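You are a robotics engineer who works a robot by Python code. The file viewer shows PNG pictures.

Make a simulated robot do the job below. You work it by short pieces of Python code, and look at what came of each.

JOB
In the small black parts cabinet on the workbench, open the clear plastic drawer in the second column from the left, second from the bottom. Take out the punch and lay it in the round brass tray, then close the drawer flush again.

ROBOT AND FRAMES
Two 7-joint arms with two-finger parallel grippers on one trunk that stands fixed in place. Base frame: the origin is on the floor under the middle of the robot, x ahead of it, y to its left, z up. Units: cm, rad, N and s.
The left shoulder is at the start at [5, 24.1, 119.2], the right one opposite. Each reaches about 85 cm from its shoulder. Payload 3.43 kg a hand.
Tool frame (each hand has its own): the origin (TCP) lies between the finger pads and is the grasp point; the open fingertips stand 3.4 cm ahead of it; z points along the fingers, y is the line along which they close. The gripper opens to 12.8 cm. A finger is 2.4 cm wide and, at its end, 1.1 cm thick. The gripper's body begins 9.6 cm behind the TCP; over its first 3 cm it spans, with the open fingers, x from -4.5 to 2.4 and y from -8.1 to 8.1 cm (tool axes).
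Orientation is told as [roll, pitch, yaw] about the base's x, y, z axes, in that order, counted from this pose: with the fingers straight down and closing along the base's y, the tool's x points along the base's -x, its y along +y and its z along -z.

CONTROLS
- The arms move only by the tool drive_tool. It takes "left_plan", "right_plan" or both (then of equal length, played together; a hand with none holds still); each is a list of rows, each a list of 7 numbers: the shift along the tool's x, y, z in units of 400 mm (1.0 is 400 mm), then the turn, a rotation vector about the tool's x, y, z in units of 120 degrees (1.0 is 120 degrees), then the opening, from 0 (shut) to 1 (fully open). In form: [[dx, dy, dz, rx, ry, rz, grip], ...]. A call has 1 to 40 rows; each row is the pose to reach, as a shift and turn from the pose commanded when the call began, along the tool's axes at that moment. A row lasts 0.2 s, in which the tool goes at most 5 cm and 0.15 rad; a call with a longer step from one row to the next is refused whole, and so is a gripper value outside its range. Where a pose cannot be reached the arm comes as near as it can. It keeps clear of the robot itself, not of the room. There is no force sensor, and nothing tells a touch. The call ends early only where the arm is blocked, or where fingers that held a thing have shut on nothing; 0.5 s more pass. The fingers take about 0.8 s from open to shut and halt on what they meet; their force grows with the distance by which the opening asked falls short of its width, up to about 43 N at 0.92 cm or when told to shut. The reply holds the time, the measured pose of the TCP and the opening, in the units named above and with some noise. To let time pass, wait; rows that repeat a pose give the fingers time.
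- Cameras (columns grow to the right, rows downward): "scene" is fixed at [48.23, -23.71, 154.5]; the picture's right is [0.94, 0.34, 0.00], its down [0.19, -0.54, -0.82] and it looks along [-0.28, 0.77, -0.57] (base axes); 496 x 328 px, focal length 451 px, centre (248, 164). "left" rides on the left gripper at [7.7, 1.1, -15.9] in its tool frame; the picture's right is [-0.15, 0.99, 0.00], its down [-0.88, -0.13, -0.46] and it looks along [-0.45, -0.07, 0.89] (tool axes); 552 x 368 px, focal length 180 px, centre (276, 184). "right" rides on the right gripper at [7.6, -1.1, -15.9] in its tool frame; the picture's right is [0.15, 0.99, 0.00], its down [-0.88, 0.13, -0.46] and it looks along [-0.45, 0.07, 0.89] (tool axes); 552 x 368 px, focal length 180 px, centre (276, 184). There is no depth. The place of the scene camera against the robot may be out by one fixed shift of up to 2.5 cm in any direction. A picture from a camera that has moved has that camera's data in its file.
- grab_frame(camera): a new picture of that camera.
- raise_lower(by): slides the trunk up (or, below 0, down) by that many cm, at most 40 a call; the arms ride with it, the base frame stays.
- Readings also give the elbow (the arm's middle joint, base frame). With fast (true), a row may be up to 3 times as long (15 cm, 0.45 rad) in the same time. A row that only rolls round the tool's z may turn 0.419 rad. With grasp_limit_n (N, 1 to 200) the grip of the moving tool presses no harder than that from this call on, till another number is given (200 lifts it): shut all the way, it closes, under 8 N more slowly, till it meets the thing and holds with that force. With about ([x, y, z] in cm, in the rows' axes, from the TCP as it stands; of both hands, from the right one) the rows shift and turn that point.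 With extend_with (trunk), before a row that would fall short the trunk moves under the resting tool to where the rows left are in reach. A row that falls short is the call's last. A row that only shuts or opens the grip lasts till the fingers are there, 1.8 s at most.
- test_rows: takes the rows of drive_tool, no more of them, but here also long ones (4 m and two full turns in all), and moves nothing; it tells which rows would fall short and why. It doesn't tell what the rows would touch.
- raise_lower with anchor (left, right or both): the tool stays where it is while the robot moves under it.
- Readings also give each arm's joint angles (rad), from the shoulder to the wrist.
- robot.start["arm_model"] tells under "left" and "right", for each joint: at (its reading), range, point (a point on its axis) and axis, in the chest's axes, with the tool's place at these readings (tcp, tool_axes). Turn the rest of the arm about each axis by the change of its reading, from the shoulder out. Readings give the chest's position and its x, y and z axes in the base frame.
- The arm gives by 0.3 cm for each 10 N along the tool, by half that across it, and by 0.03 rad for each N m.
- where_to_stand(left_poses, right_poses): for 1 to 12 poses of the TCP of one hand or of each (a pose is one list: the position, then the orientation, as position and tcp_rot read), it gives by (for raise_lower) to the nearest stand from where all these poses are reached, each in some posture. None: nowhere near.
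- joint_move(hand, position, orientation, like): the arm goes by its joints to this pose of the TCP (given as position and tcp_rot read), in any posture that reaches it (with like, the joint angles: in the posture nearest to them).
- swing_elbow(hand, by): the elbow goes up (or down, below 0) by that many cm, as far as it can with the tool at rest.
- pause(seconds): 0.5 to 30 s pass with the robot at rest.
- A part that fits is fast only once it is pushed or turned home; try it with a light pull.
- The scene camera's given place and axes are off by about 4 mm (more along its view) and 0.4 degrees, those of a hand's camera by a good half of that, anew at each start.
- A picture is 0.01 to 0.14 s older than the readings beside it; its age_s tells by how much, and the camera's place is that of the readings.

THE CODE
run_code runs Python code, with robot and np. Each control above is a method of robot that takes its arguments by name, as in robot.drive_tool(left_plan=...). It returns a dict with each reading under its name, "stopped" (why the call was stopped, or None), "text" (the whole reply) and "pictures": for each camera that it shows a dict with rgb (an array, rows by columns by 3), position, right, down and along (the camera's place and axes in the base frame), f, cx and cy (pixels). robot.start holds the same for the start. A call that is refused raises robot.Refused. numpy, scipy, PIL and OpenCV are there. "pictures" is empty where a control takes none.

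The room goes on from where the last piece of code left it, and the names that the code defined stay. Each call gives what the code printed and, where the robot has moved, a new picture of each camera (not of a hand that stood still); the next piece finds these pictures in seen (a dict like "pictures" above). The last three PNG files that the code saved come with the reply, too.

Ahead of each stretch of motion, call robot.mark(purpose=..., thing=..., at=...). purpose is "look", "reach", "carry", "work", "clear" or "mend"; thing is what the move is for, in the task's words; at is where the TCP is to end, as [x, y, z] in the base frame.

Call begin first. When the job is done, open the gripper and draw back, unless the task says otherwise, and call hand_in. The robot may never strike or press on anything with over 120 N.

Request:
begin()

```text
The code runs in /workdir/runs/start0.
t: 0.0
left_position: [35.49, 46.27, 115.38]
left_tcp_rot: [0.001, 0.0, 0.002]
left_grip_width: 12.79
left_joint angles: [0.024, 2.012, 0.243, 1.733, 2.058, -1.74, 0.255]
left_elbow: [6.74, 51.83, 132.84]
right_position: [30.26, 3.11, 121.13]
right_tcp_rot: [0.001, 0.001, 0.0]
right_grip_width: 12.83
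right_joint angles: [2.295, 0.143, -1.501, 1.62, 2.3, -1.686, 1.546]
right_elbow: [28.01, -26.61, 139.97]
trunk travel left (down, up): [-36.4, 3.7]
chest position: [0.06, 0.03, 119.11]
chest axes: [[1.0, 0.0, 0.0], [0.0, 1.0, 0.0], [0.0, 0.0, 1.0]]
at 0 s; pictures: scene, right, left
```

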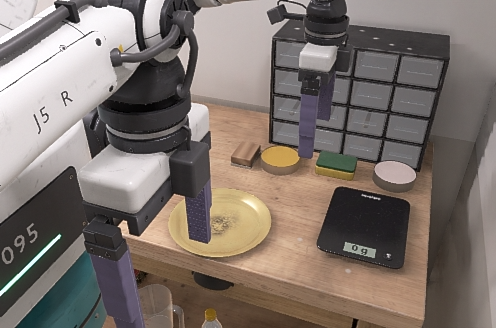

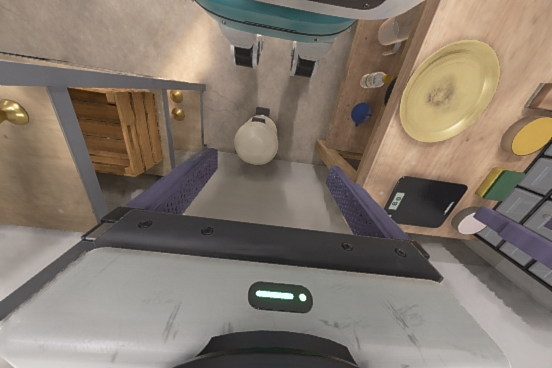

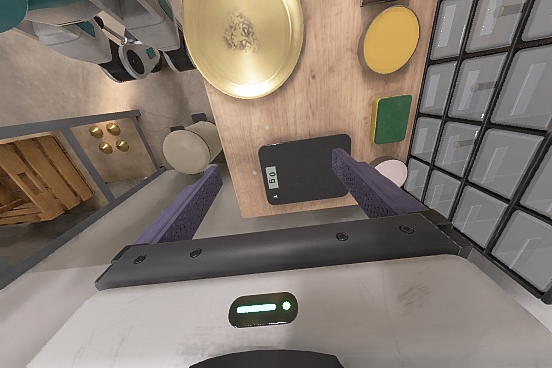

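```python
from PIL import Image
import cv2, json
S=robot.start
print(S.keys())
for k,p in S['pictures'].items():
    print(k,{a:(np.round(b,4).tolist() if a!='rgb' else b.shape) for a,b in p.items()})
print(S['arm_model'])
def show(p,name,box=None,s=3):
    im=p['rgb'] if isinstance(p,dict) else p
    im=np.asarray(im).astype(np.uint8)
    if box is not None:
        x0,y0,x1,y1=box; im=im[y0:y1,x0:x1]
    im=cv2.resize(im,None,fx=s,fy=s,interpolation=cv2.INTER_CUBIC)
    Image.fromarray(im).save(name)
P0=S['pictures']
show(P0['scene'],'a.png',s=3)
show(P0['left'],'b.png',s=3)
show(P0['right'],'c.png',s=3)
```

```text
dict_keys(['stopped', 'text', 't', 'left_position', 'left_tcp_rot', 'left_grip_width', 'left_joint angles', 'left_elbow', 'right_position', 'right_tcp_rot', 'right_grip_width', 'right_joint angles', 'right_elbow', 'trunk travel left (down, up)', 'chest position', 'chest axes', 'pictures', 'arm_model'])
scene {'position': [48.23, -23.71, 154.5], 'right': [0.9403, 0.3403, 0.0], 'down': [0.1942, -0.5367, -0.8211], 'along': [-0.2794, 0.7721, -0.5708], 'f': 450.6, 'cx': 248.0, 'cy': 164.0, 'age_s': 0.042, 'rgb': (328, 496, 3)}
right {'position': [22.73, 1.94, 137.1], 'right': [-0.1467, 0.9892, 0.0014], 'down': [0.8804, 0.1299, 0.456], 'along': [0.4509, 0.0682, -0.89], 'f': 179.5, 'cx': 276.0, 'cy': 184.0, 'age_s': 0.044, 'rgb': (368, 552, 3)}
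left {'position': [27.91, 47.34, 131.35], 'right': [0.1463, 0.9892, 0.0017], 'down': [0.8806, -0.1311, 0.4554], 'along': [0.4507, -0.0652, -0.8903], 'f': 179.5, 'cx': 276.0, 'cy': 184.0, 'age_s': 0.021, 'rgb': (368, 552, 3)}
{'left': {'at': [0.02374, 2.01306, 0.2433, 1.73259, 2.05757, -1.73992, 0.25395], 'range': [[-1.15192, 2.96706], [-0.40143, 2.56563], [-2.56563, 2.56563], [0.03491, 2.51327], [-2.86234, 2.86234], [-2.00713, 2.00713], [-3.00197, 3.00197]], 'point': [[5.0, 17.68, 0.0], [5.0, 24.12, 0.0], [4.91, 32.52, 3.98], [6.62, 51.93, 13.75], [16.07, 51.3, 16.29], [35.53, 46.26, 19.73], [35.53, 46.26, 14.23]], 'axis': [[0.0, -1.0, 0.0], [0.9997, 0.0, 0.0237], [0.0101, -0.9038, -0.4279], [0.2616, 0.4155, -0.8712], [-0.9542, 0.2473, -0.1685], [-0.2509, -0.968, -0.0001], [-0.0002, 0.0, 1.0]], 'slides': [False, False, False, False, False, False, False], 'tcp': [35.54, 46.26, -3.87], 'tool_axes': [[-1.0, -0.0004, -0.0002], [-0.0004, 1.0, 0.0], [0.0002, 0.0, -1.0]]}, 'right': {'at': [2.29581, 0.14329, -1.50029, 1.61879, 2.30122, -1.68564, 1.54566], 'range': [[-1.15192, 2.96706], [-0.40143, 2.56563], [-2.56563, 2.56563], [0.03491, 2.51327], [-2.86234, 2.86234], [-2.00713, 2.00713], [-3.00197, 3.00197]], 'point': [[5.0, -17.67, 0.0], [5.0, -24.11, 0.0], [11.89, -25.44, 6.1], [28.09, -26.57, 20.64], [29.8, -17.23, 23.08], [30.3, 3.03, 25.43], [30.3, 3.04, 19.93]], 'axis': [[0.0, -1.0, 0.0], [0.6631, 0.0, -0.7485], [0.7408, -0.1429, 0.6563], [-0.669, -0.0698, 0.74], [0.0243, 0.993, 0.1156], [0.9997, -0.0245, -0.0001], [-0.0001, 0.001, -1.0]], 'slides': [False, False, False, False, False, False, False], 'tcp': [30.3, 3.05, 1.83], 'tool_axes': [[-1.0, -0.0006, 0.0001], [-0.0006, 1.0, 0.001], [-0.0001, 0.001, -1.0]]}}
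at 0 s; pictures: a.png, b.png, c.png
```

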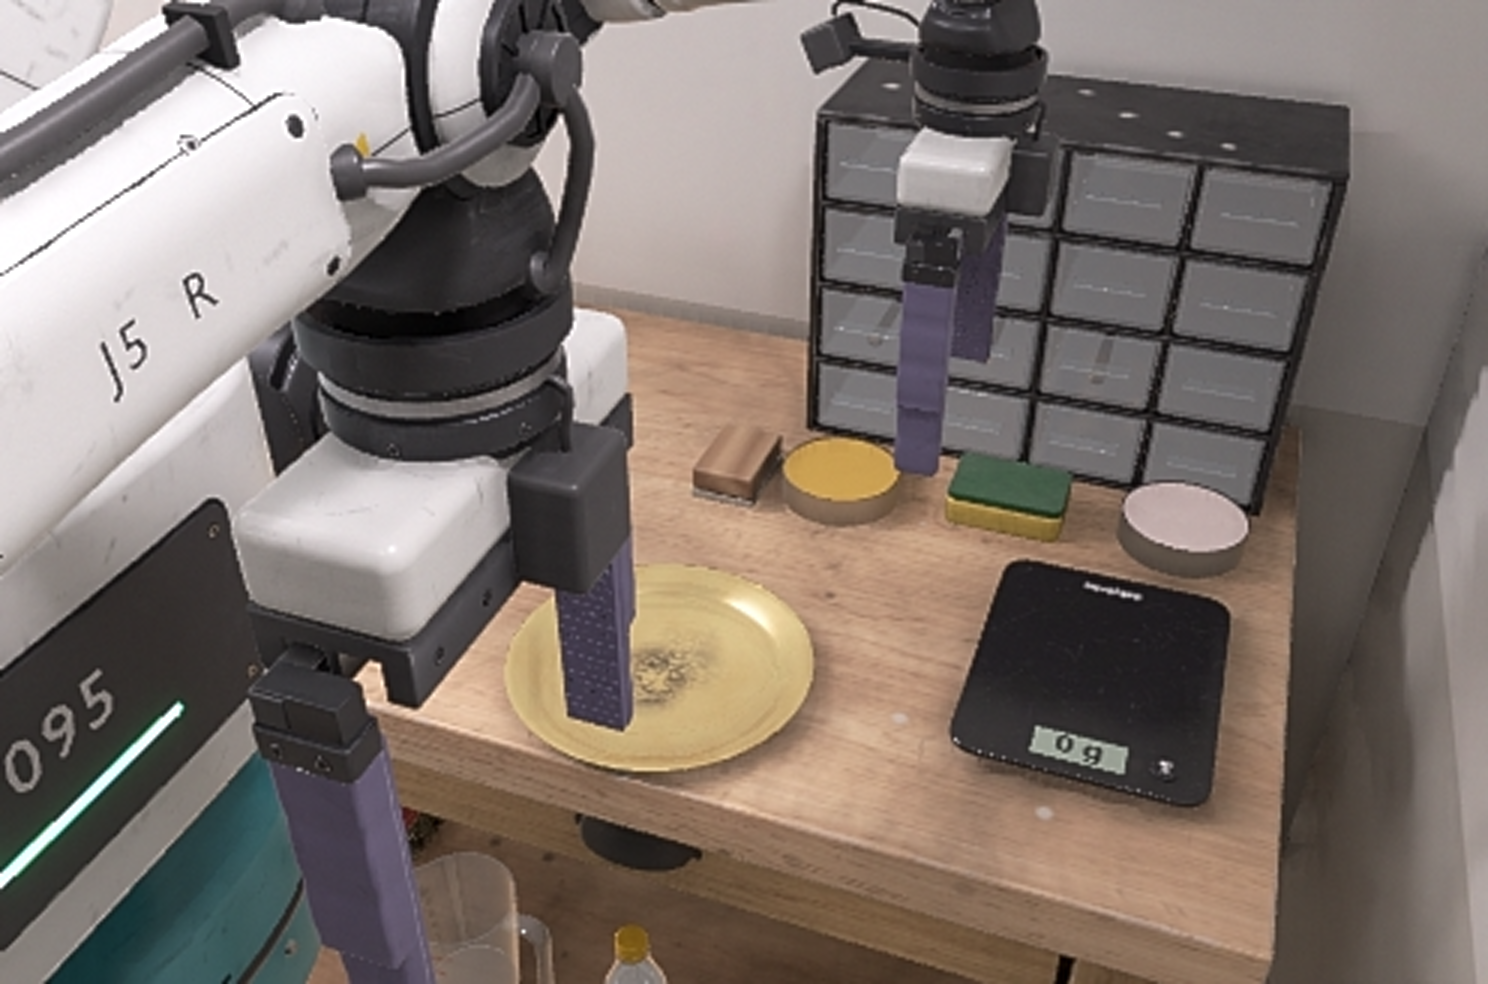

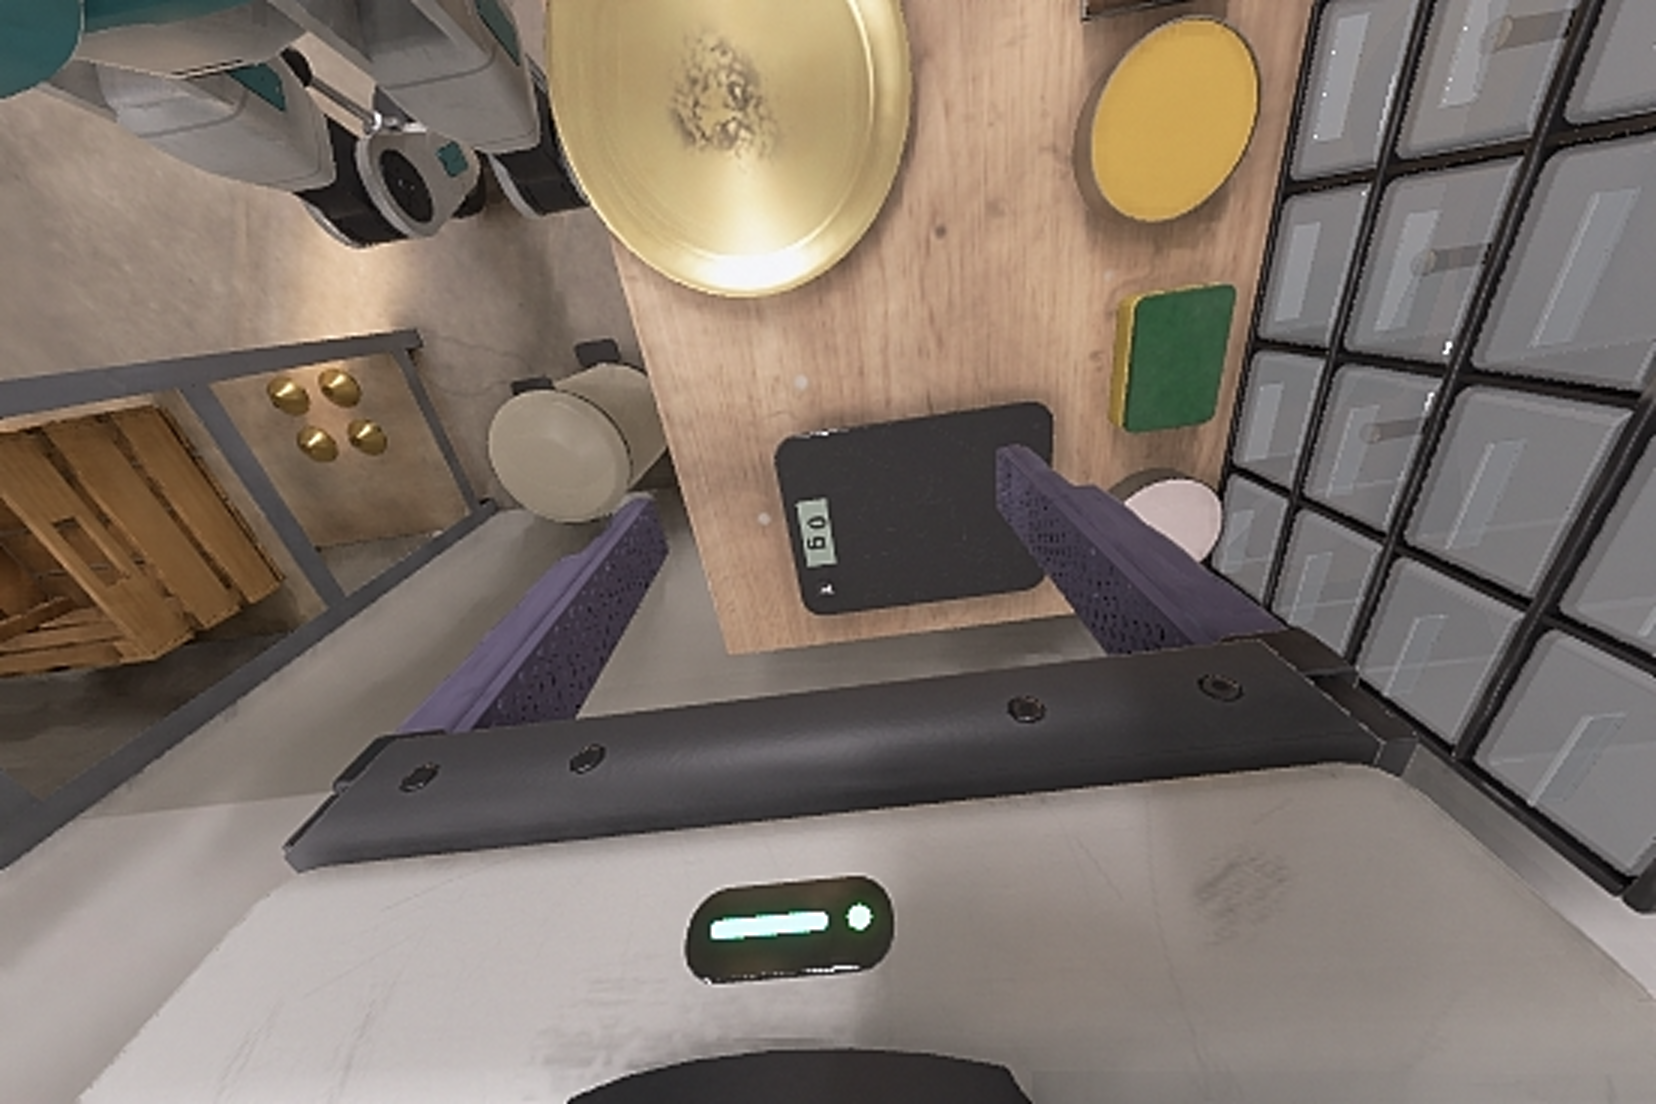

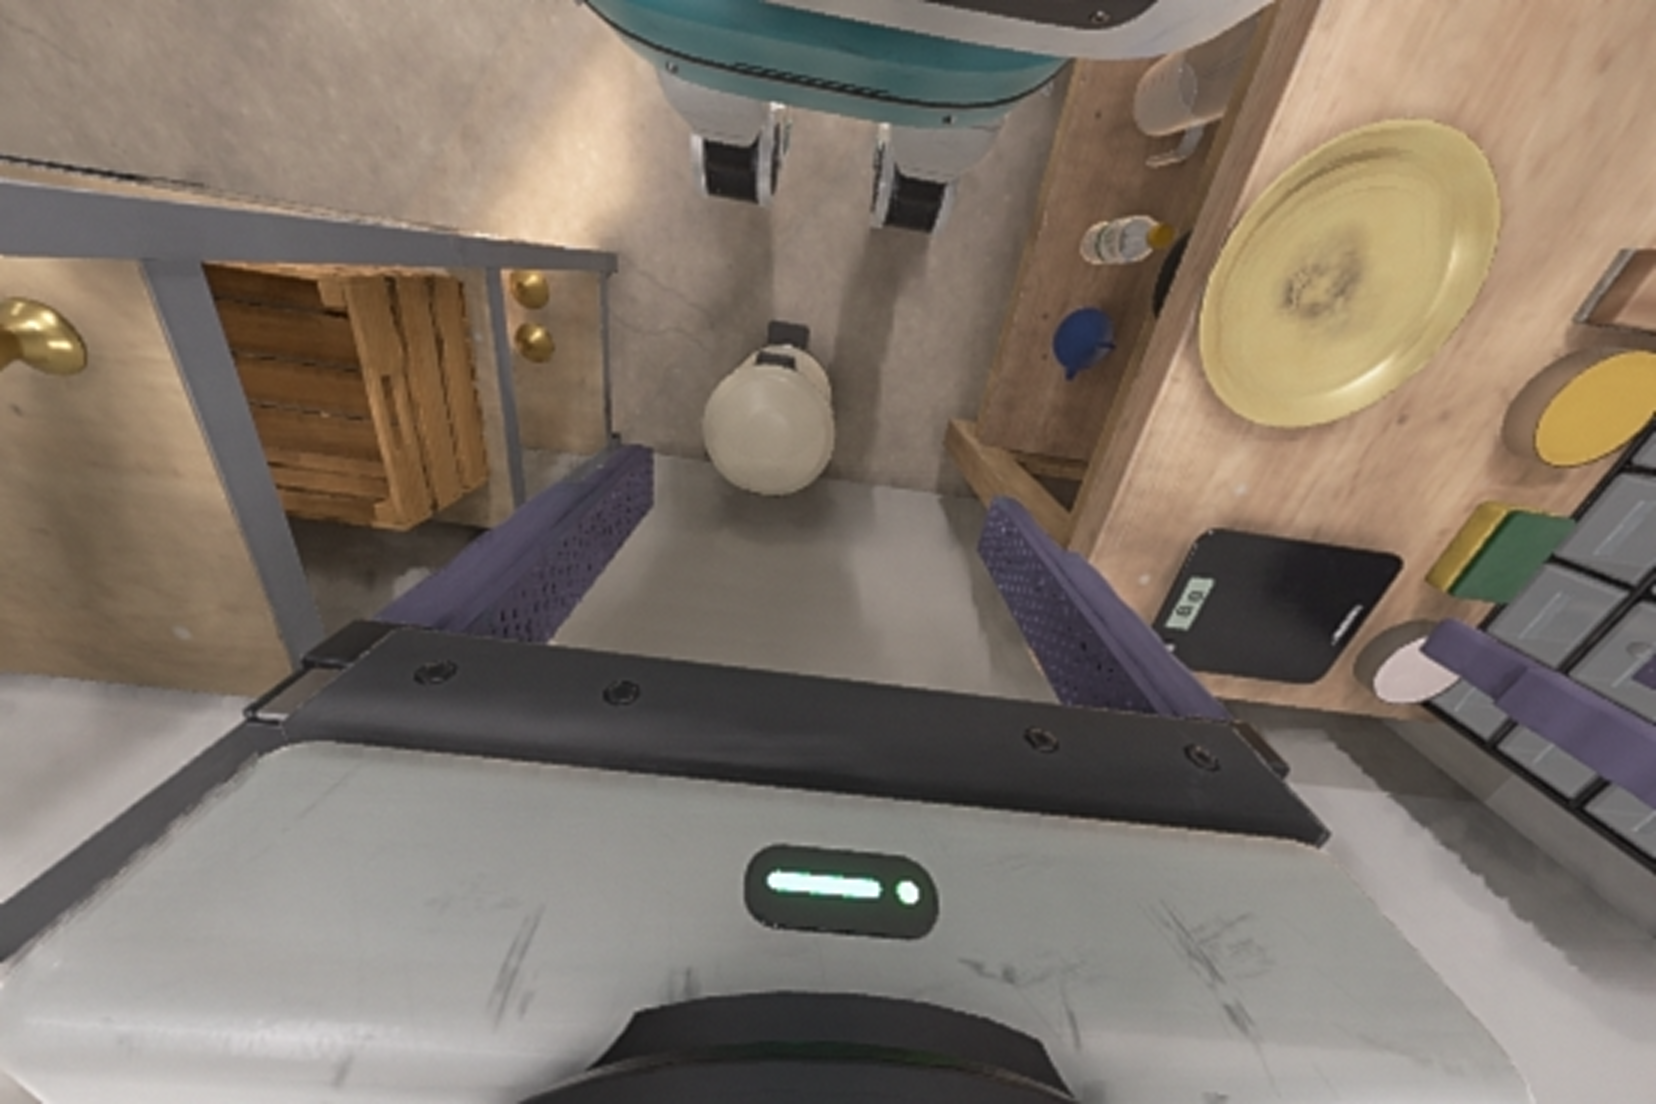

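```python
def avg(cam,n=6):
    ps=[robot.grab_frame(camera=cam)['pictures'][cam] for i in range(n)]
    p=dict(ps[-1]); p['rgb']=np.mean([np.asarray(q['rgb'],float) for q in ps],0)
    for k in ['position','right','down','along']:
        p[k]=np.mean([np.asarray(q[k],float) for q in ps],0)
    return p
A={c:avg(c) for c in ['scene','left','right']}
def showg(p,name,box=None,s=6,step=10,gain=1.0,off=0,pts=None,lines=None,grid=True):
    im=np.asarray(p['rgb'],float)
    if box is None: box=(0,0,im.shape[1],im.shape[0])
    x0,y0,x1,y1=box; im=im[y0:y1,x0:x1]
    im=cv2.resize(im,None,fx=s,fy=s,interpolation=cv2.INTER_CUBIC)
    im=np.ascontiguousarray(np.clip((im-off)*gain,0,255).astype(np.uint8))
    if grid:
        for x in range((x0//step+1)*step,x1,step):
            X=int((x-x0)*s); cv2.line(im,(X,0),(X,8),(255,0,0),1); cv2.putText(im,str(x),(X-12,20),0,0.4,(255,0,0),1)
        for y in range((y0//step+1)*step,y1,step):
            Y=int((y-y0)*s); cv2.line(im,(0,Y),(8,Y),(255,0,0),1); cv2.putText(im,str(y),(10,Y+4),0,0.4,(255,0,0),1)
    if pts is not None:
        for q in pts:
            u,v=proj(p,q) if len(q)==3 else q
            cv2.circle(im,(int((u-x0)*s),int((v-y0)*s)),3,(0,255,0),1)
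    if lines is not None:
        for L in lines:
            uv=[proj(p,q) for q in L]
            for a,b in zip(uv[:-1],uv[1:]):
                cv2.line(im,(int((a[0]-x0)*s),int((a[1]-y0)*s)),(int((b[0]-x0)*s),int((b[1]-y0)*s)),(0,255,0),1)
    Image.fromarray(im).save(name)
def ray(p,u,v):
    d=np.array(p['along'])+np.array(p['right'])*(u-p['cx'])/p['f']+np.array(p['down'])*(v-p['cy'])/p['f']
    return np.array(p['position'],float),d/np.linalg.norm(d)
def proj(p,X):
    d=np.array(X,float)-np.array(p['position'])
    z=d@np.array(p['along'])
    return np.array([p['cx']+p['f']*(d@np.array(p['right']))/z,p['cy']+p['f']*(d@np.array(p['down']))/z])
def tri(*obs):
    M=np.zeros((3,3));b=np.zeros(3)
    for p,u,v in obs:
        o,d=ray(p,u,v);Q=np.eye(3)-np.outer(d,d);M+=Q;b+=Q@o
    X=np.linalg.solve(M,b)
    return np.round(X,2),[np.round(proj(p,X)-[u,v],1).tolist() for p,u,v in obs]
def hit(p,u,v,ax,val):
    o,d=ray(p,u,v);return o+d*(val-o[ax])/d[ax]
showg(A['scene'],'a.png',(250,20,460,200),7)
showg(A['left'],'b.png',(380,0,552,190),7)
showg(A['right'],'c.png',(400,120,552,300),7)
```

```text
at 0 s; pictures: a.png, b.png, c.png
```

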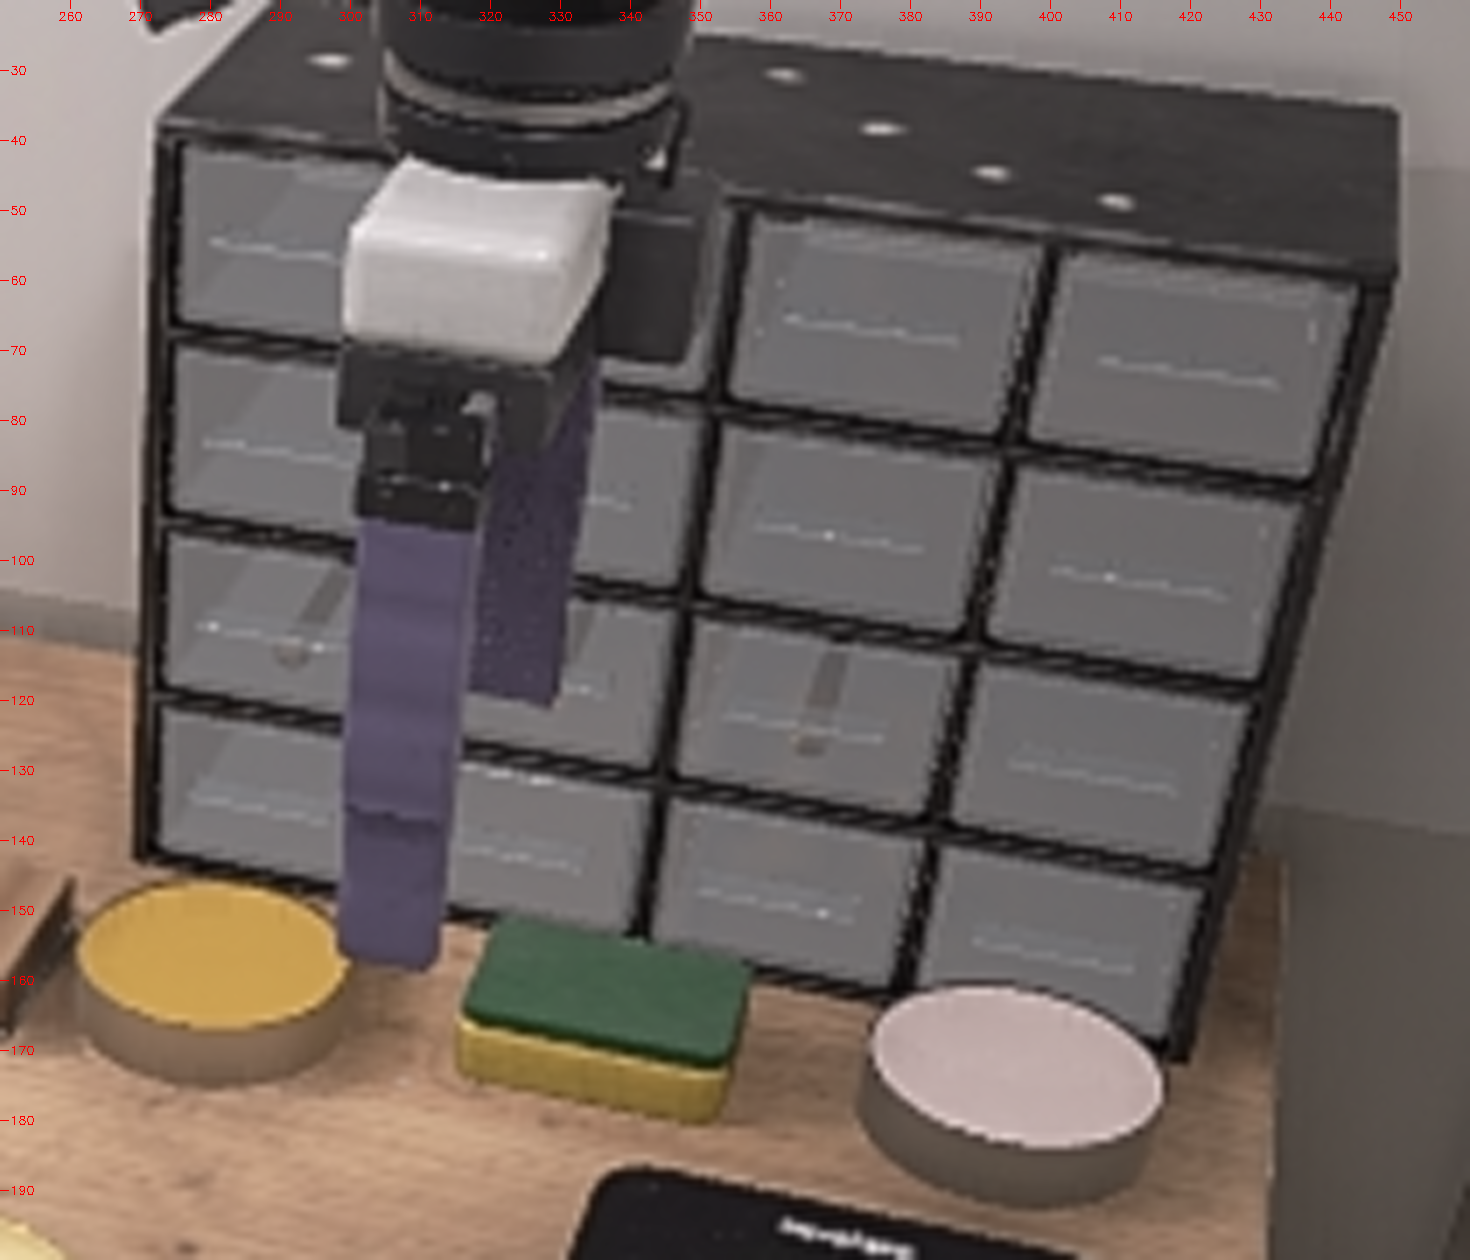

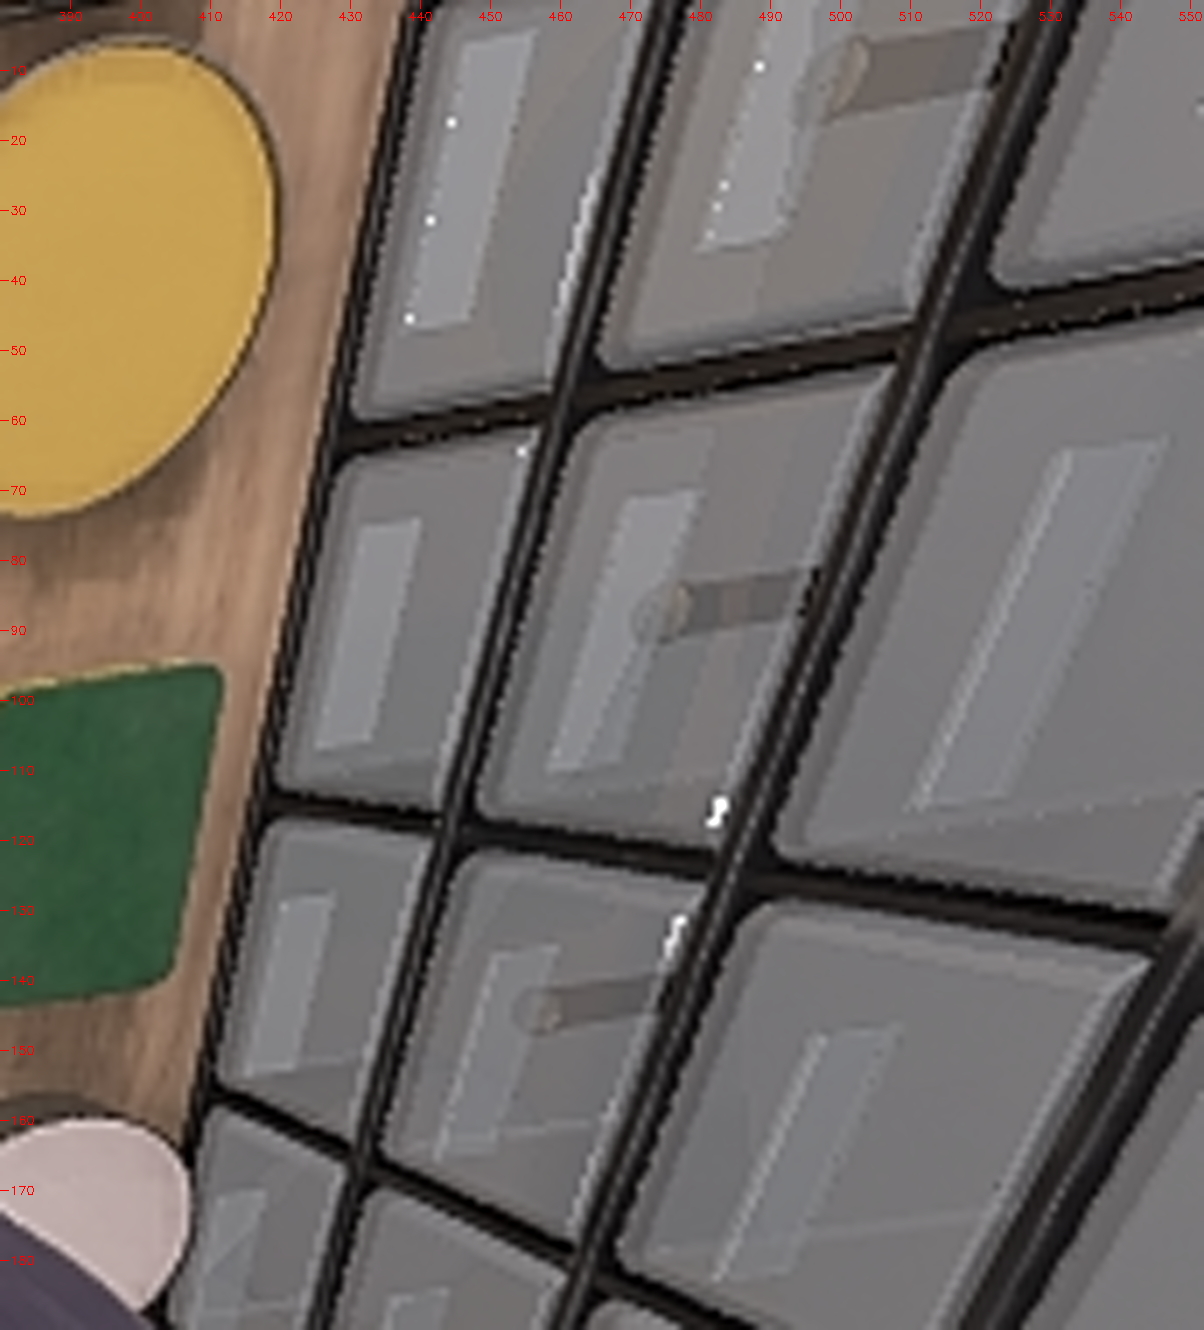

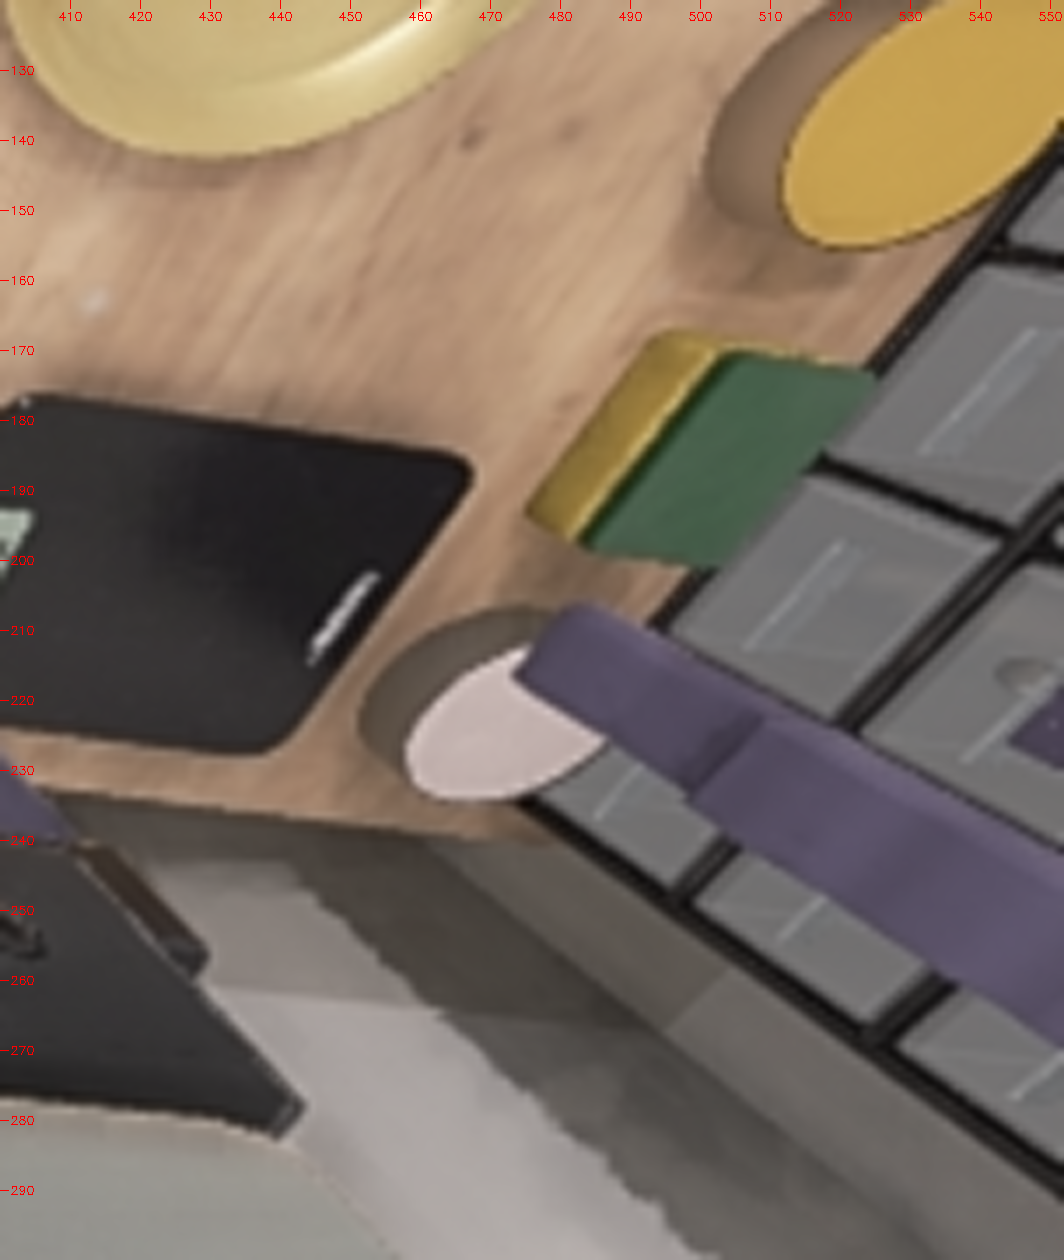

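```python
L,R,Sc=A['left'],A['right'],A['scene']
F={'dot1':((267,127.6),(413.4,163.1),(299.7,239.3)),
'dot2':((254.4,172.8),(381.7,193),(348,271)),
'knot':((313.3,77),(467.2,139.4),(278.3,202.3)),
'j21':((445,118.3),(545.7,197.1),(344.3,132.4)),
'j10':((428,63),(541,156),None),
'j31':((431.7,167.3),(521,224),(383.6,138.5)),
'j22':((485.3,125.3),None,(348.3,104.7)),
'j32':((465,182.8),None,(389,111.7)),
}
for k,(l,r,s) in F.items():
    if r: 
        X,e=tri((L,*l),(R,*r)); print(k,'LR',X,e, None if s is None else proj(Sc,X)-s)
    if s: print(k,'LS',tri((L,*l),(Sc,*s)))
showg(L,'a.png',(435,45,525,135),14,gain=2.2,off=60)
showg(L,'b.png',(380,140,552,320),7)
showg(Sc,'c.png',(160,130,440,300),5)
```

```text
dot1 LR [34.98 44.24 87.92] [[0.0, 0.3], [0.1, -0.2]] [-0.67124791 -0.5258325 ]
dot1 LS (array([35.03, 44.26, 87.75]), [[0.2, 0.4], [-0.4, 0.0]])
dot2 LR [45.75 39.06 88.16] [[0.0, 0.2], [0.1, -0.2]] [-1.47227202 -1.88183966]
dot2 LS (array([45.98, 39.02, 87.72]), [[0.2, 0.4], [-0.6, 0.1]])
knot LR [26.36 55.51 87.86] [[-0.0, 0.5], [0.3, -0.3]] [-2.94163223 -4.26967766]
knot LS (array([26.6 , 55.92, 86.33]), [[0.6, 2.0], [-1.7, -0.0]])
j21 LR [37.12 78.7  95.14] [[-0.1, 0.4], [0.2, -0.3]] [-1.55248545 -0.93780632]
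j21 LS (array([37.35, 79.47, 94.39]), [[0.4, 0.6], [-0.5, 0.3]])
j10 LR [27.42 77.9  88.84] [[-0.5, 1.1], [0.7, -0.6]] None
j31 LR [46.41 77.8  96.  ] [[-0.1, -1.4], [-0.2, 0.9]] [-3.83271164 -1.78859927]
j31 LS (array([47.34, 78.84, 95.  ]), [[0.3, 0.3], [-0.3, 0.2]])
j22 LS (array([ 37.37,  78.99, 102.56]), [[1.3, 1.1], [-0.8, 0.6]])
j32 LS (array([ 47.35,  79.04, 102.51]), [[0.4, 0.3], [-0.2, 0.2]])
at 0 s; pictures: a.png, b.png, c.png
```

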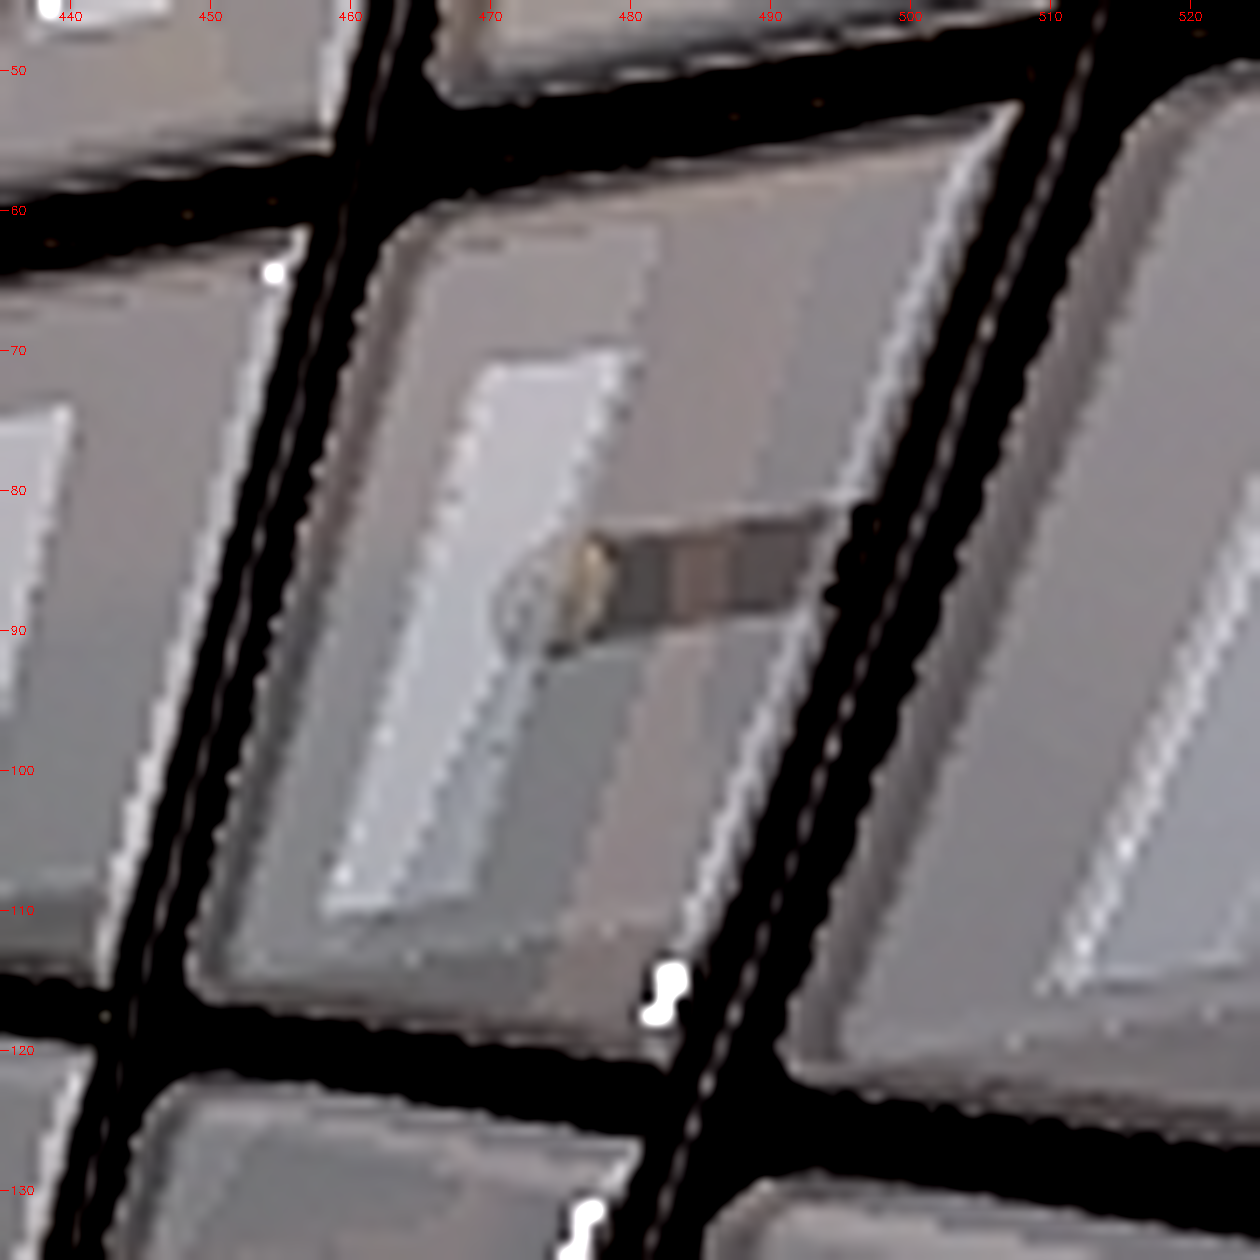

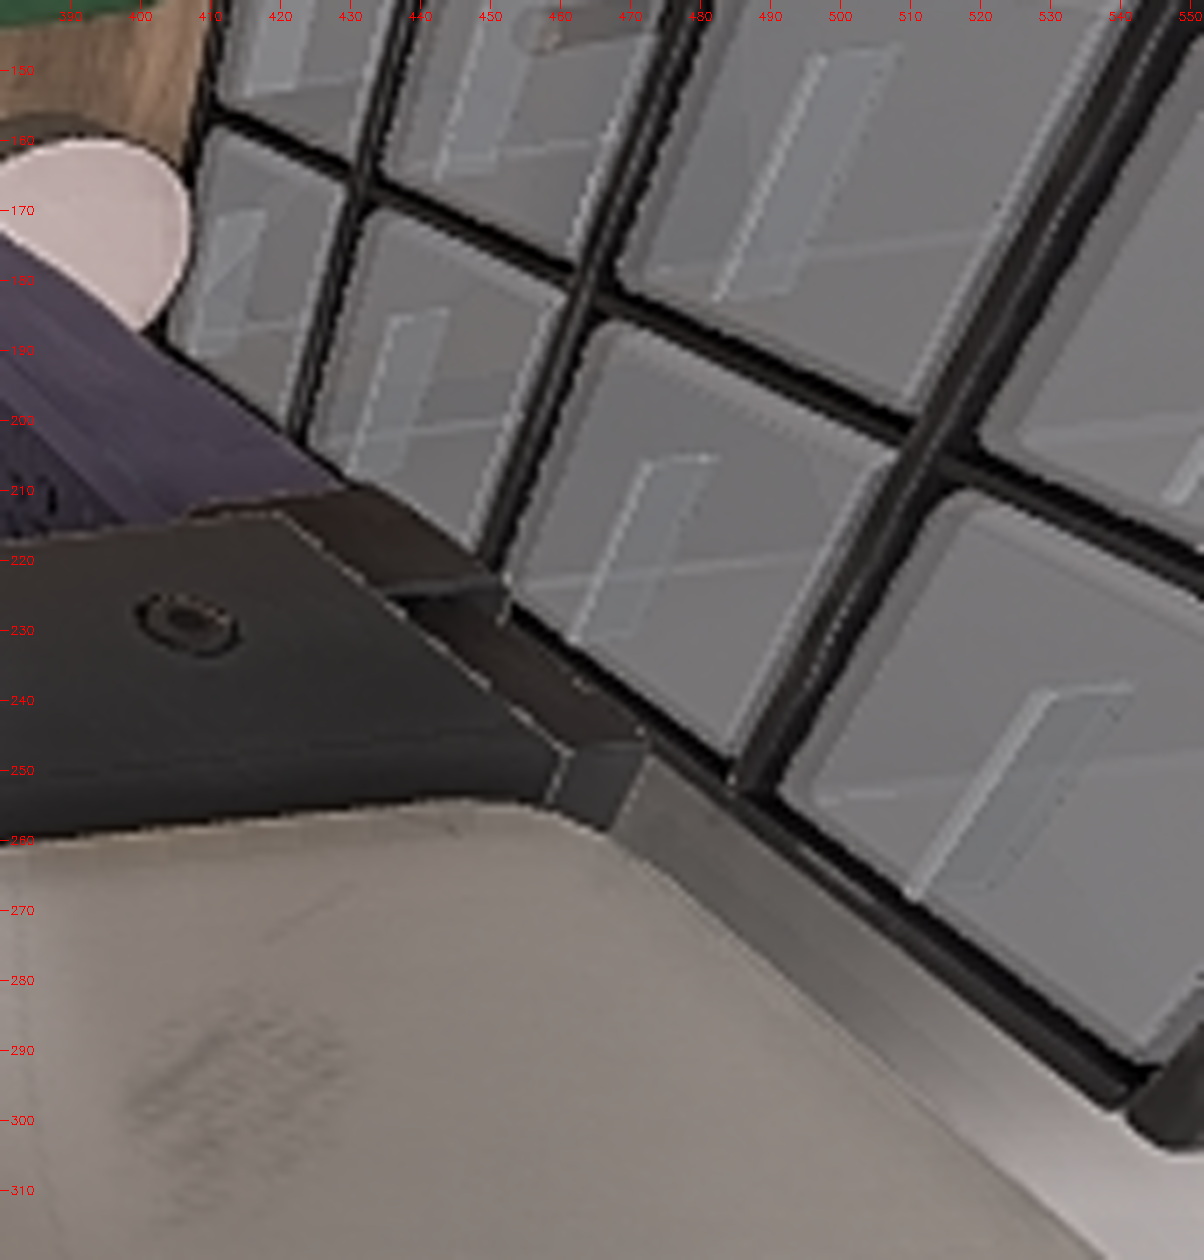

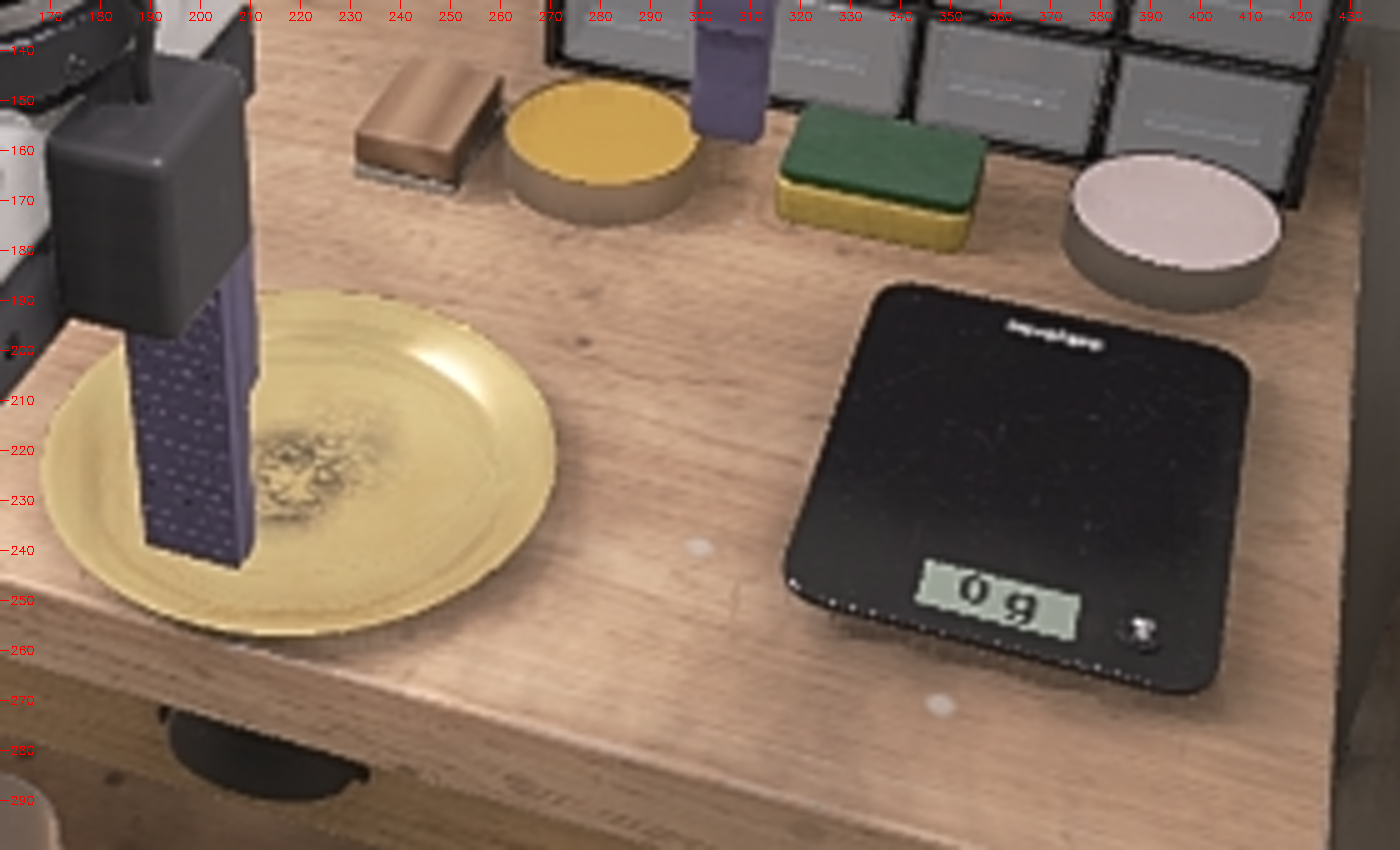

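```python
np.set_printoptions(precision=2,suppress=True)
yf=78.8
for n,uv in dict(j11=(460,58.5),j21=(444.4,118.3),j12=(511.8,49.5),j22=(484.7,125),j31=(431.7,167.3),j32=(464.5,182.5),j33=(512,205),j10=(427,63),j20=(416.5,115),j30=(409,156.5)).items():
    print(n,hit(L,*uv,1,yf))
print('tab root',hit(L,480,70,1,yf),hit(L,468.5,109,1,yf))
zt=hit(L,480,70,1,yf)[2]
print('tab front',hit(L,469.5,71.2,2,zt),hit(L,458.2,110.3,2,zt))
print('col3 tab front L/S',tri((L,450.5,136),(Sc,353.5,122.2)),tri((L,442.7,165.5),(Sc,376.5,125.7)))
print('col3 row3 tab front L/S',tri((L,497.3,148),(Sc,357.7,95)),tri((L,482.5,182.7),(Sc,381.7,98.5)))
print('col3 row1 tab front L/R',tri((L,420.4,129),(R,520,197.3)),tri((L,415,153.5),(R,506.5,213)))
print('col2 row1 tab front L/R',tri((L,431.7,75),(R,547.8,167)),tri((L,425,107.3),(R,531,185)))
print('scene corners')
for n,uv in dict(tl=(272.3,37),tr=(449.5,58.5),bl=(269,143),br=(419.5,171.5)).items(): print(n,hit(Sc,*uv,1,yf))
ztop=hit(Sc,449.5,58.5,1,yf)[2]
print('back top',hit(Sc,449.8,35.7,2,ztop))
print('punch head col3',tri((L,456.5,144.5),(Sc,365.3,125.7)), tri((L,456.5,144.5),(R,546,216.5)))
print('punch head col1',tri((L,498.5,11.5),(Sc,291.5,112.7)))
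print('punch head col2',hit(L,474.5,87.5,2,96.3),hit(L,493,85,2,96.3))
print('tray',[hit(Sc,*uv,2,90) for uv in [(168,222),(271,222),(220,188),(218,257)]],tri((L,241,32),(R,440,95),(Sc,220,224)))
print('scale',[hit(Sc,*uv,2,90) for uv in [(337,186),(411,201),(403,270),(315,248)]])
print('sponge',tri((L,412,95),(Sc,321,150.5)),tri((L,405,140),(Sc,357.5,157.5)),tri((L,375,144),(Sc,354,172.5)),tri((L,379,99),(Sc,316,165)))
print('tin',tri((L,391.5,40),(Sc,280.3,156.4)))
print('bench',hit(L,243,218,2,88),hit(L,205,85,2,88))
```

```text
j11 [27.46 78.8  94.86]
j21 [37.09 78.8  94.9 ]
j12 [ 27.51  78.8  102.33]
j22 [ 37.15  78.8  102.4 ]
j31 [47.28 78.8  94.96]
j32 [ 47.18  78.8  102.55]
j33 [ 47.15  78.8  109.82]
j10 [27.18 78.8  87.36]
j20 [37.3  78.8  87.27]
j30 [47.31 78.8  87.5 ]
tab root [29.5  78.8  98.92] [35.09 78.8  99.04]
tab front [29.43 77.26 98.92] [35.08 77.27 98.92]
col3 tab front L/S (array([39.48, 77.31, 98.97]), [[0.5, 0.5], [-0.4, 0.3]]) (array([45.11, 77.35, 99.07]), [[0.4, 0.3], [-0.3, 0.3]])
col3 row3 tab front L/S (array([ 39.54,  77.49, 106.39]), [[0.4, 0.2], [-0.1, 0.2]]) (array([ 45.15,  77.52, 106.38]), [[0.5, 0.3], [-0.2, 0.3]])
col3 row1 tab front L/R (array([39.32, 76.68, 92.21]), [[-0.0, 0.2], [0.1, -0.2]]) (array([44.8 , 76.55, 92.35]), [[-0.0, 0.7], [0.2, -0.5]])
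col2 row1 tab front L/R (array([29.52, 76.38, 92.52]), [[-0.4, 1.1], [0.7, -0.6]]) (array([35.13, 76.66, 92.21]), [[-0.2, 0.7], [0.4, -0.5]])
scene corners
tl [ 17.38  78.8  117.56]
tr [ 57.57  78.8  117.54]
bl [17.38 78.8  87.35]
br [57.61 78.8  87.38]
back top [ 57.71  94.44 117.54]
punch head col3 (array([42.26, 81.29, 96.39]), [[0.3, 0.2], [-0.2, 0.2]]) (array([42.09, 80.76, 96.89]), [[-0.1, 0.4], [0.1, -0.3]])
punch head col1 (array([22.5 , 81.12, 96.66]), [[0.2, 1.6], [-0.8, 0.1]])
punch head col2 [32.21 81.34 96.3 ] [32.27 84.34 96.3 ]
tray [array([ 8.06, 37.56, 90.  ]), array([28.55, 44.98, 90.  ]), array([13.86, 52.11, 90.  ]), array([21.92, 31.94, 90.  ])] (array([17.38, 42.37, 87.97]), [[0.7, 3.1], [1.8, -0.0], [-2.1, 0.8]])
scale [array([39.34, 62.14, 90.  ]), array([55.98, 62.31, 90.  ]), array([55.81, 40.7 , 90.  ]), array([39.02, 40.68, 90.  ])]
sponge (array([32.59, 74.78, 90.64]), [[0.3, 0.6], [-0.5, 0.2]]) (array([41.98, 75.25, 90.28]), [[0.3, 0.4], [-0.4, 0.2]]) (array([42.08, 68.73, 90.  ]), [[0.4, 0.7], [-0.7, 0.3]]) (array([32.57, 68.55, 90.1 ]), [[0.5, 1.3], [-1.1, 0.3]])
tin (array([22.87, 69.89, 89.72]), [[0.3, 2.0], [-1.3, -0.0]])
bench [59.74 32.69 88.  ] [24.39 32.76 88.  ]
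at 0 s; pictures: none, as the robot has not moved
```

```python
from scipy.spatial.transform import Rotation as Rot, Slerp
R0=np.diag([-1.,1,-1])
def Rrpy(r): return Rot.from_euler('xyz',r).as_matrix()@R0
def rpy(Rm): return Rot.from_matrix(Rm@R0.T).as_euler('xyz')
def Rt(phi,yaw=0):
    a=np.radians(phi); M=np.array([[0,np.cos(a),np.sin(a)],[1,0,0],[0,np.sin(a),-np.cos(a)]]).T
    return Rot.from_euler('z',yaw,degrees=True).as_matrix()@M
cmd={'p':np.array([35.54,46.26,115.35]),'R':Rrpy([0,0,0.0004]),'g':1.0}
def rows_of(poses):
    out=[]
    for p,Rm,g in poses:
        d=cmd['R'].T@(np.array(p)-cmd['p'])/40
        rv=Rot.from_matrix(cmd['R'].T@Rm).as_rotvec()/np.radians(120)
        out.append([float(v) for v in (*d,*rv,np.clip(g,0,1))])
    return out
def ease(t): return (1-np.cos(np.pi*t))/2
def line(p,Rm,g,n,start=None):
    p0,Ra,g0=start if start else (cmd['p'],cmd['R'],cmd['g'])
    sl=Slerp([0,1],Rot.from_matrix([Ra,Rm]))
    return [(p0+(np.array(p)-p0)*ease(i/n),sl(ease(i/n)).as_matrix(),g0+(g-g0)*ease(i/n)) for i in range(1,n+1)]
def steps(poses):
    ps=[(cmd['p'],cmd['R'],0)]+list(poses)
    return max(np.linalg.norm(a[0]-b[0]) for a,b in zip(ps,ps[1:])),max(Rot.from_matrix(a[1].T@b[1]).magnitude() for a,b in zip(ps,ps[1:]))
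def go(poses,**kw):
    r=robot.drive_tool(left_plan=rows_of(poses),**kw)
    cmd['p'],cmd['R'],cmd['g']=np.array(poses[-1][0],float),poses[-1][1],poses[-1][2]
    print(r['text']); print('stopped',r['stopped'],'cmd',cmd['p'],np.round(rpy(cmd['R']),3).tolist())
    return r
def tcp_of(tip,Rm): return np.array(tip,float)-3.4*Rm[:,2]
Rd=Rt(70)
pre=tcp_of([32.3,73.5,100.2],Rd)
pl=line(pre,Rd,7.6/12.8,22)
print(pre,steps(pl))
print(robot.test_rows(left_plan=rows_of(pl))['text'])
Rp=Rt(22)
more=pl+[(tcp_of([32.3,78.2,98.4],Rd),Rd,.6),(tcp_of([32.3,68,98.4],Rd),Rd,.6),(tcp_of([32.3,66,105],Rt(50)),Rt(50),.3),(tcp_of([32.3,72,105],Rp),Rp,.3),(tcp_of([32.3,75,96.3],Rp),Rp,.3),(tcp_of([32.3,73,106],Rp),Rp,.3),(tcp_of([25,58,104],Rp),Rp,.3),(tcp_of([18,42,96],Rp),Rp,.3),(tcp_of([18,42,89],Rp),Rp,.3)]
print(robot.test_rows(left_plan=rows_of(more))['text'])
print(robot.grab_frame(camera='left')['text'])
```

```text
[ 32.3   70.31 101.36] (np.float64(1.9927909849749623), 0.13564840771427084)
every row is in reach
left hand would fall short: row 30, 31 (row 30: joint 4 at its end (1 is at the shoulder); short by 8.5 cm and 0.0 rad; the last pose is in reach with the trunk moved by -25.0 cm; with extend_with the robot looks for a place from which the rows are in reach)
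taken
at 0 s; pictures: scene
```

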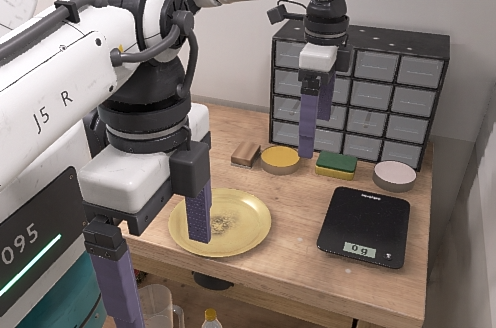

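```python
# tray circle from the rim in three cameras
from scipy.optimize import least_squares
showg(L,'a.png',(170,0,320,110),8)
showg(R,'b.png',(390,30,510,150),8)
base=more[:-3]
for yaw in [45,60,75,90]:
    Rq=Rt(20,yaw)
    m=base+[(tcp_of([26,58,104],Rt(20,yaw/2)),Rt(20,yaw/2),.3),(tcp_of([18.5,43,96],Rq),Rq,.3),(tcp_of([18.5,43,88.6],Rq),Rq,.3)]
    print(yaw,robot.test_rows(left_plan=rows_of(m))['text'])
```

```text
45 every row is in reach
60 every row is in reach
75 every row is in reach
90 every row is in reach
at 0 s; pictures: scene, a.png, b.png
```

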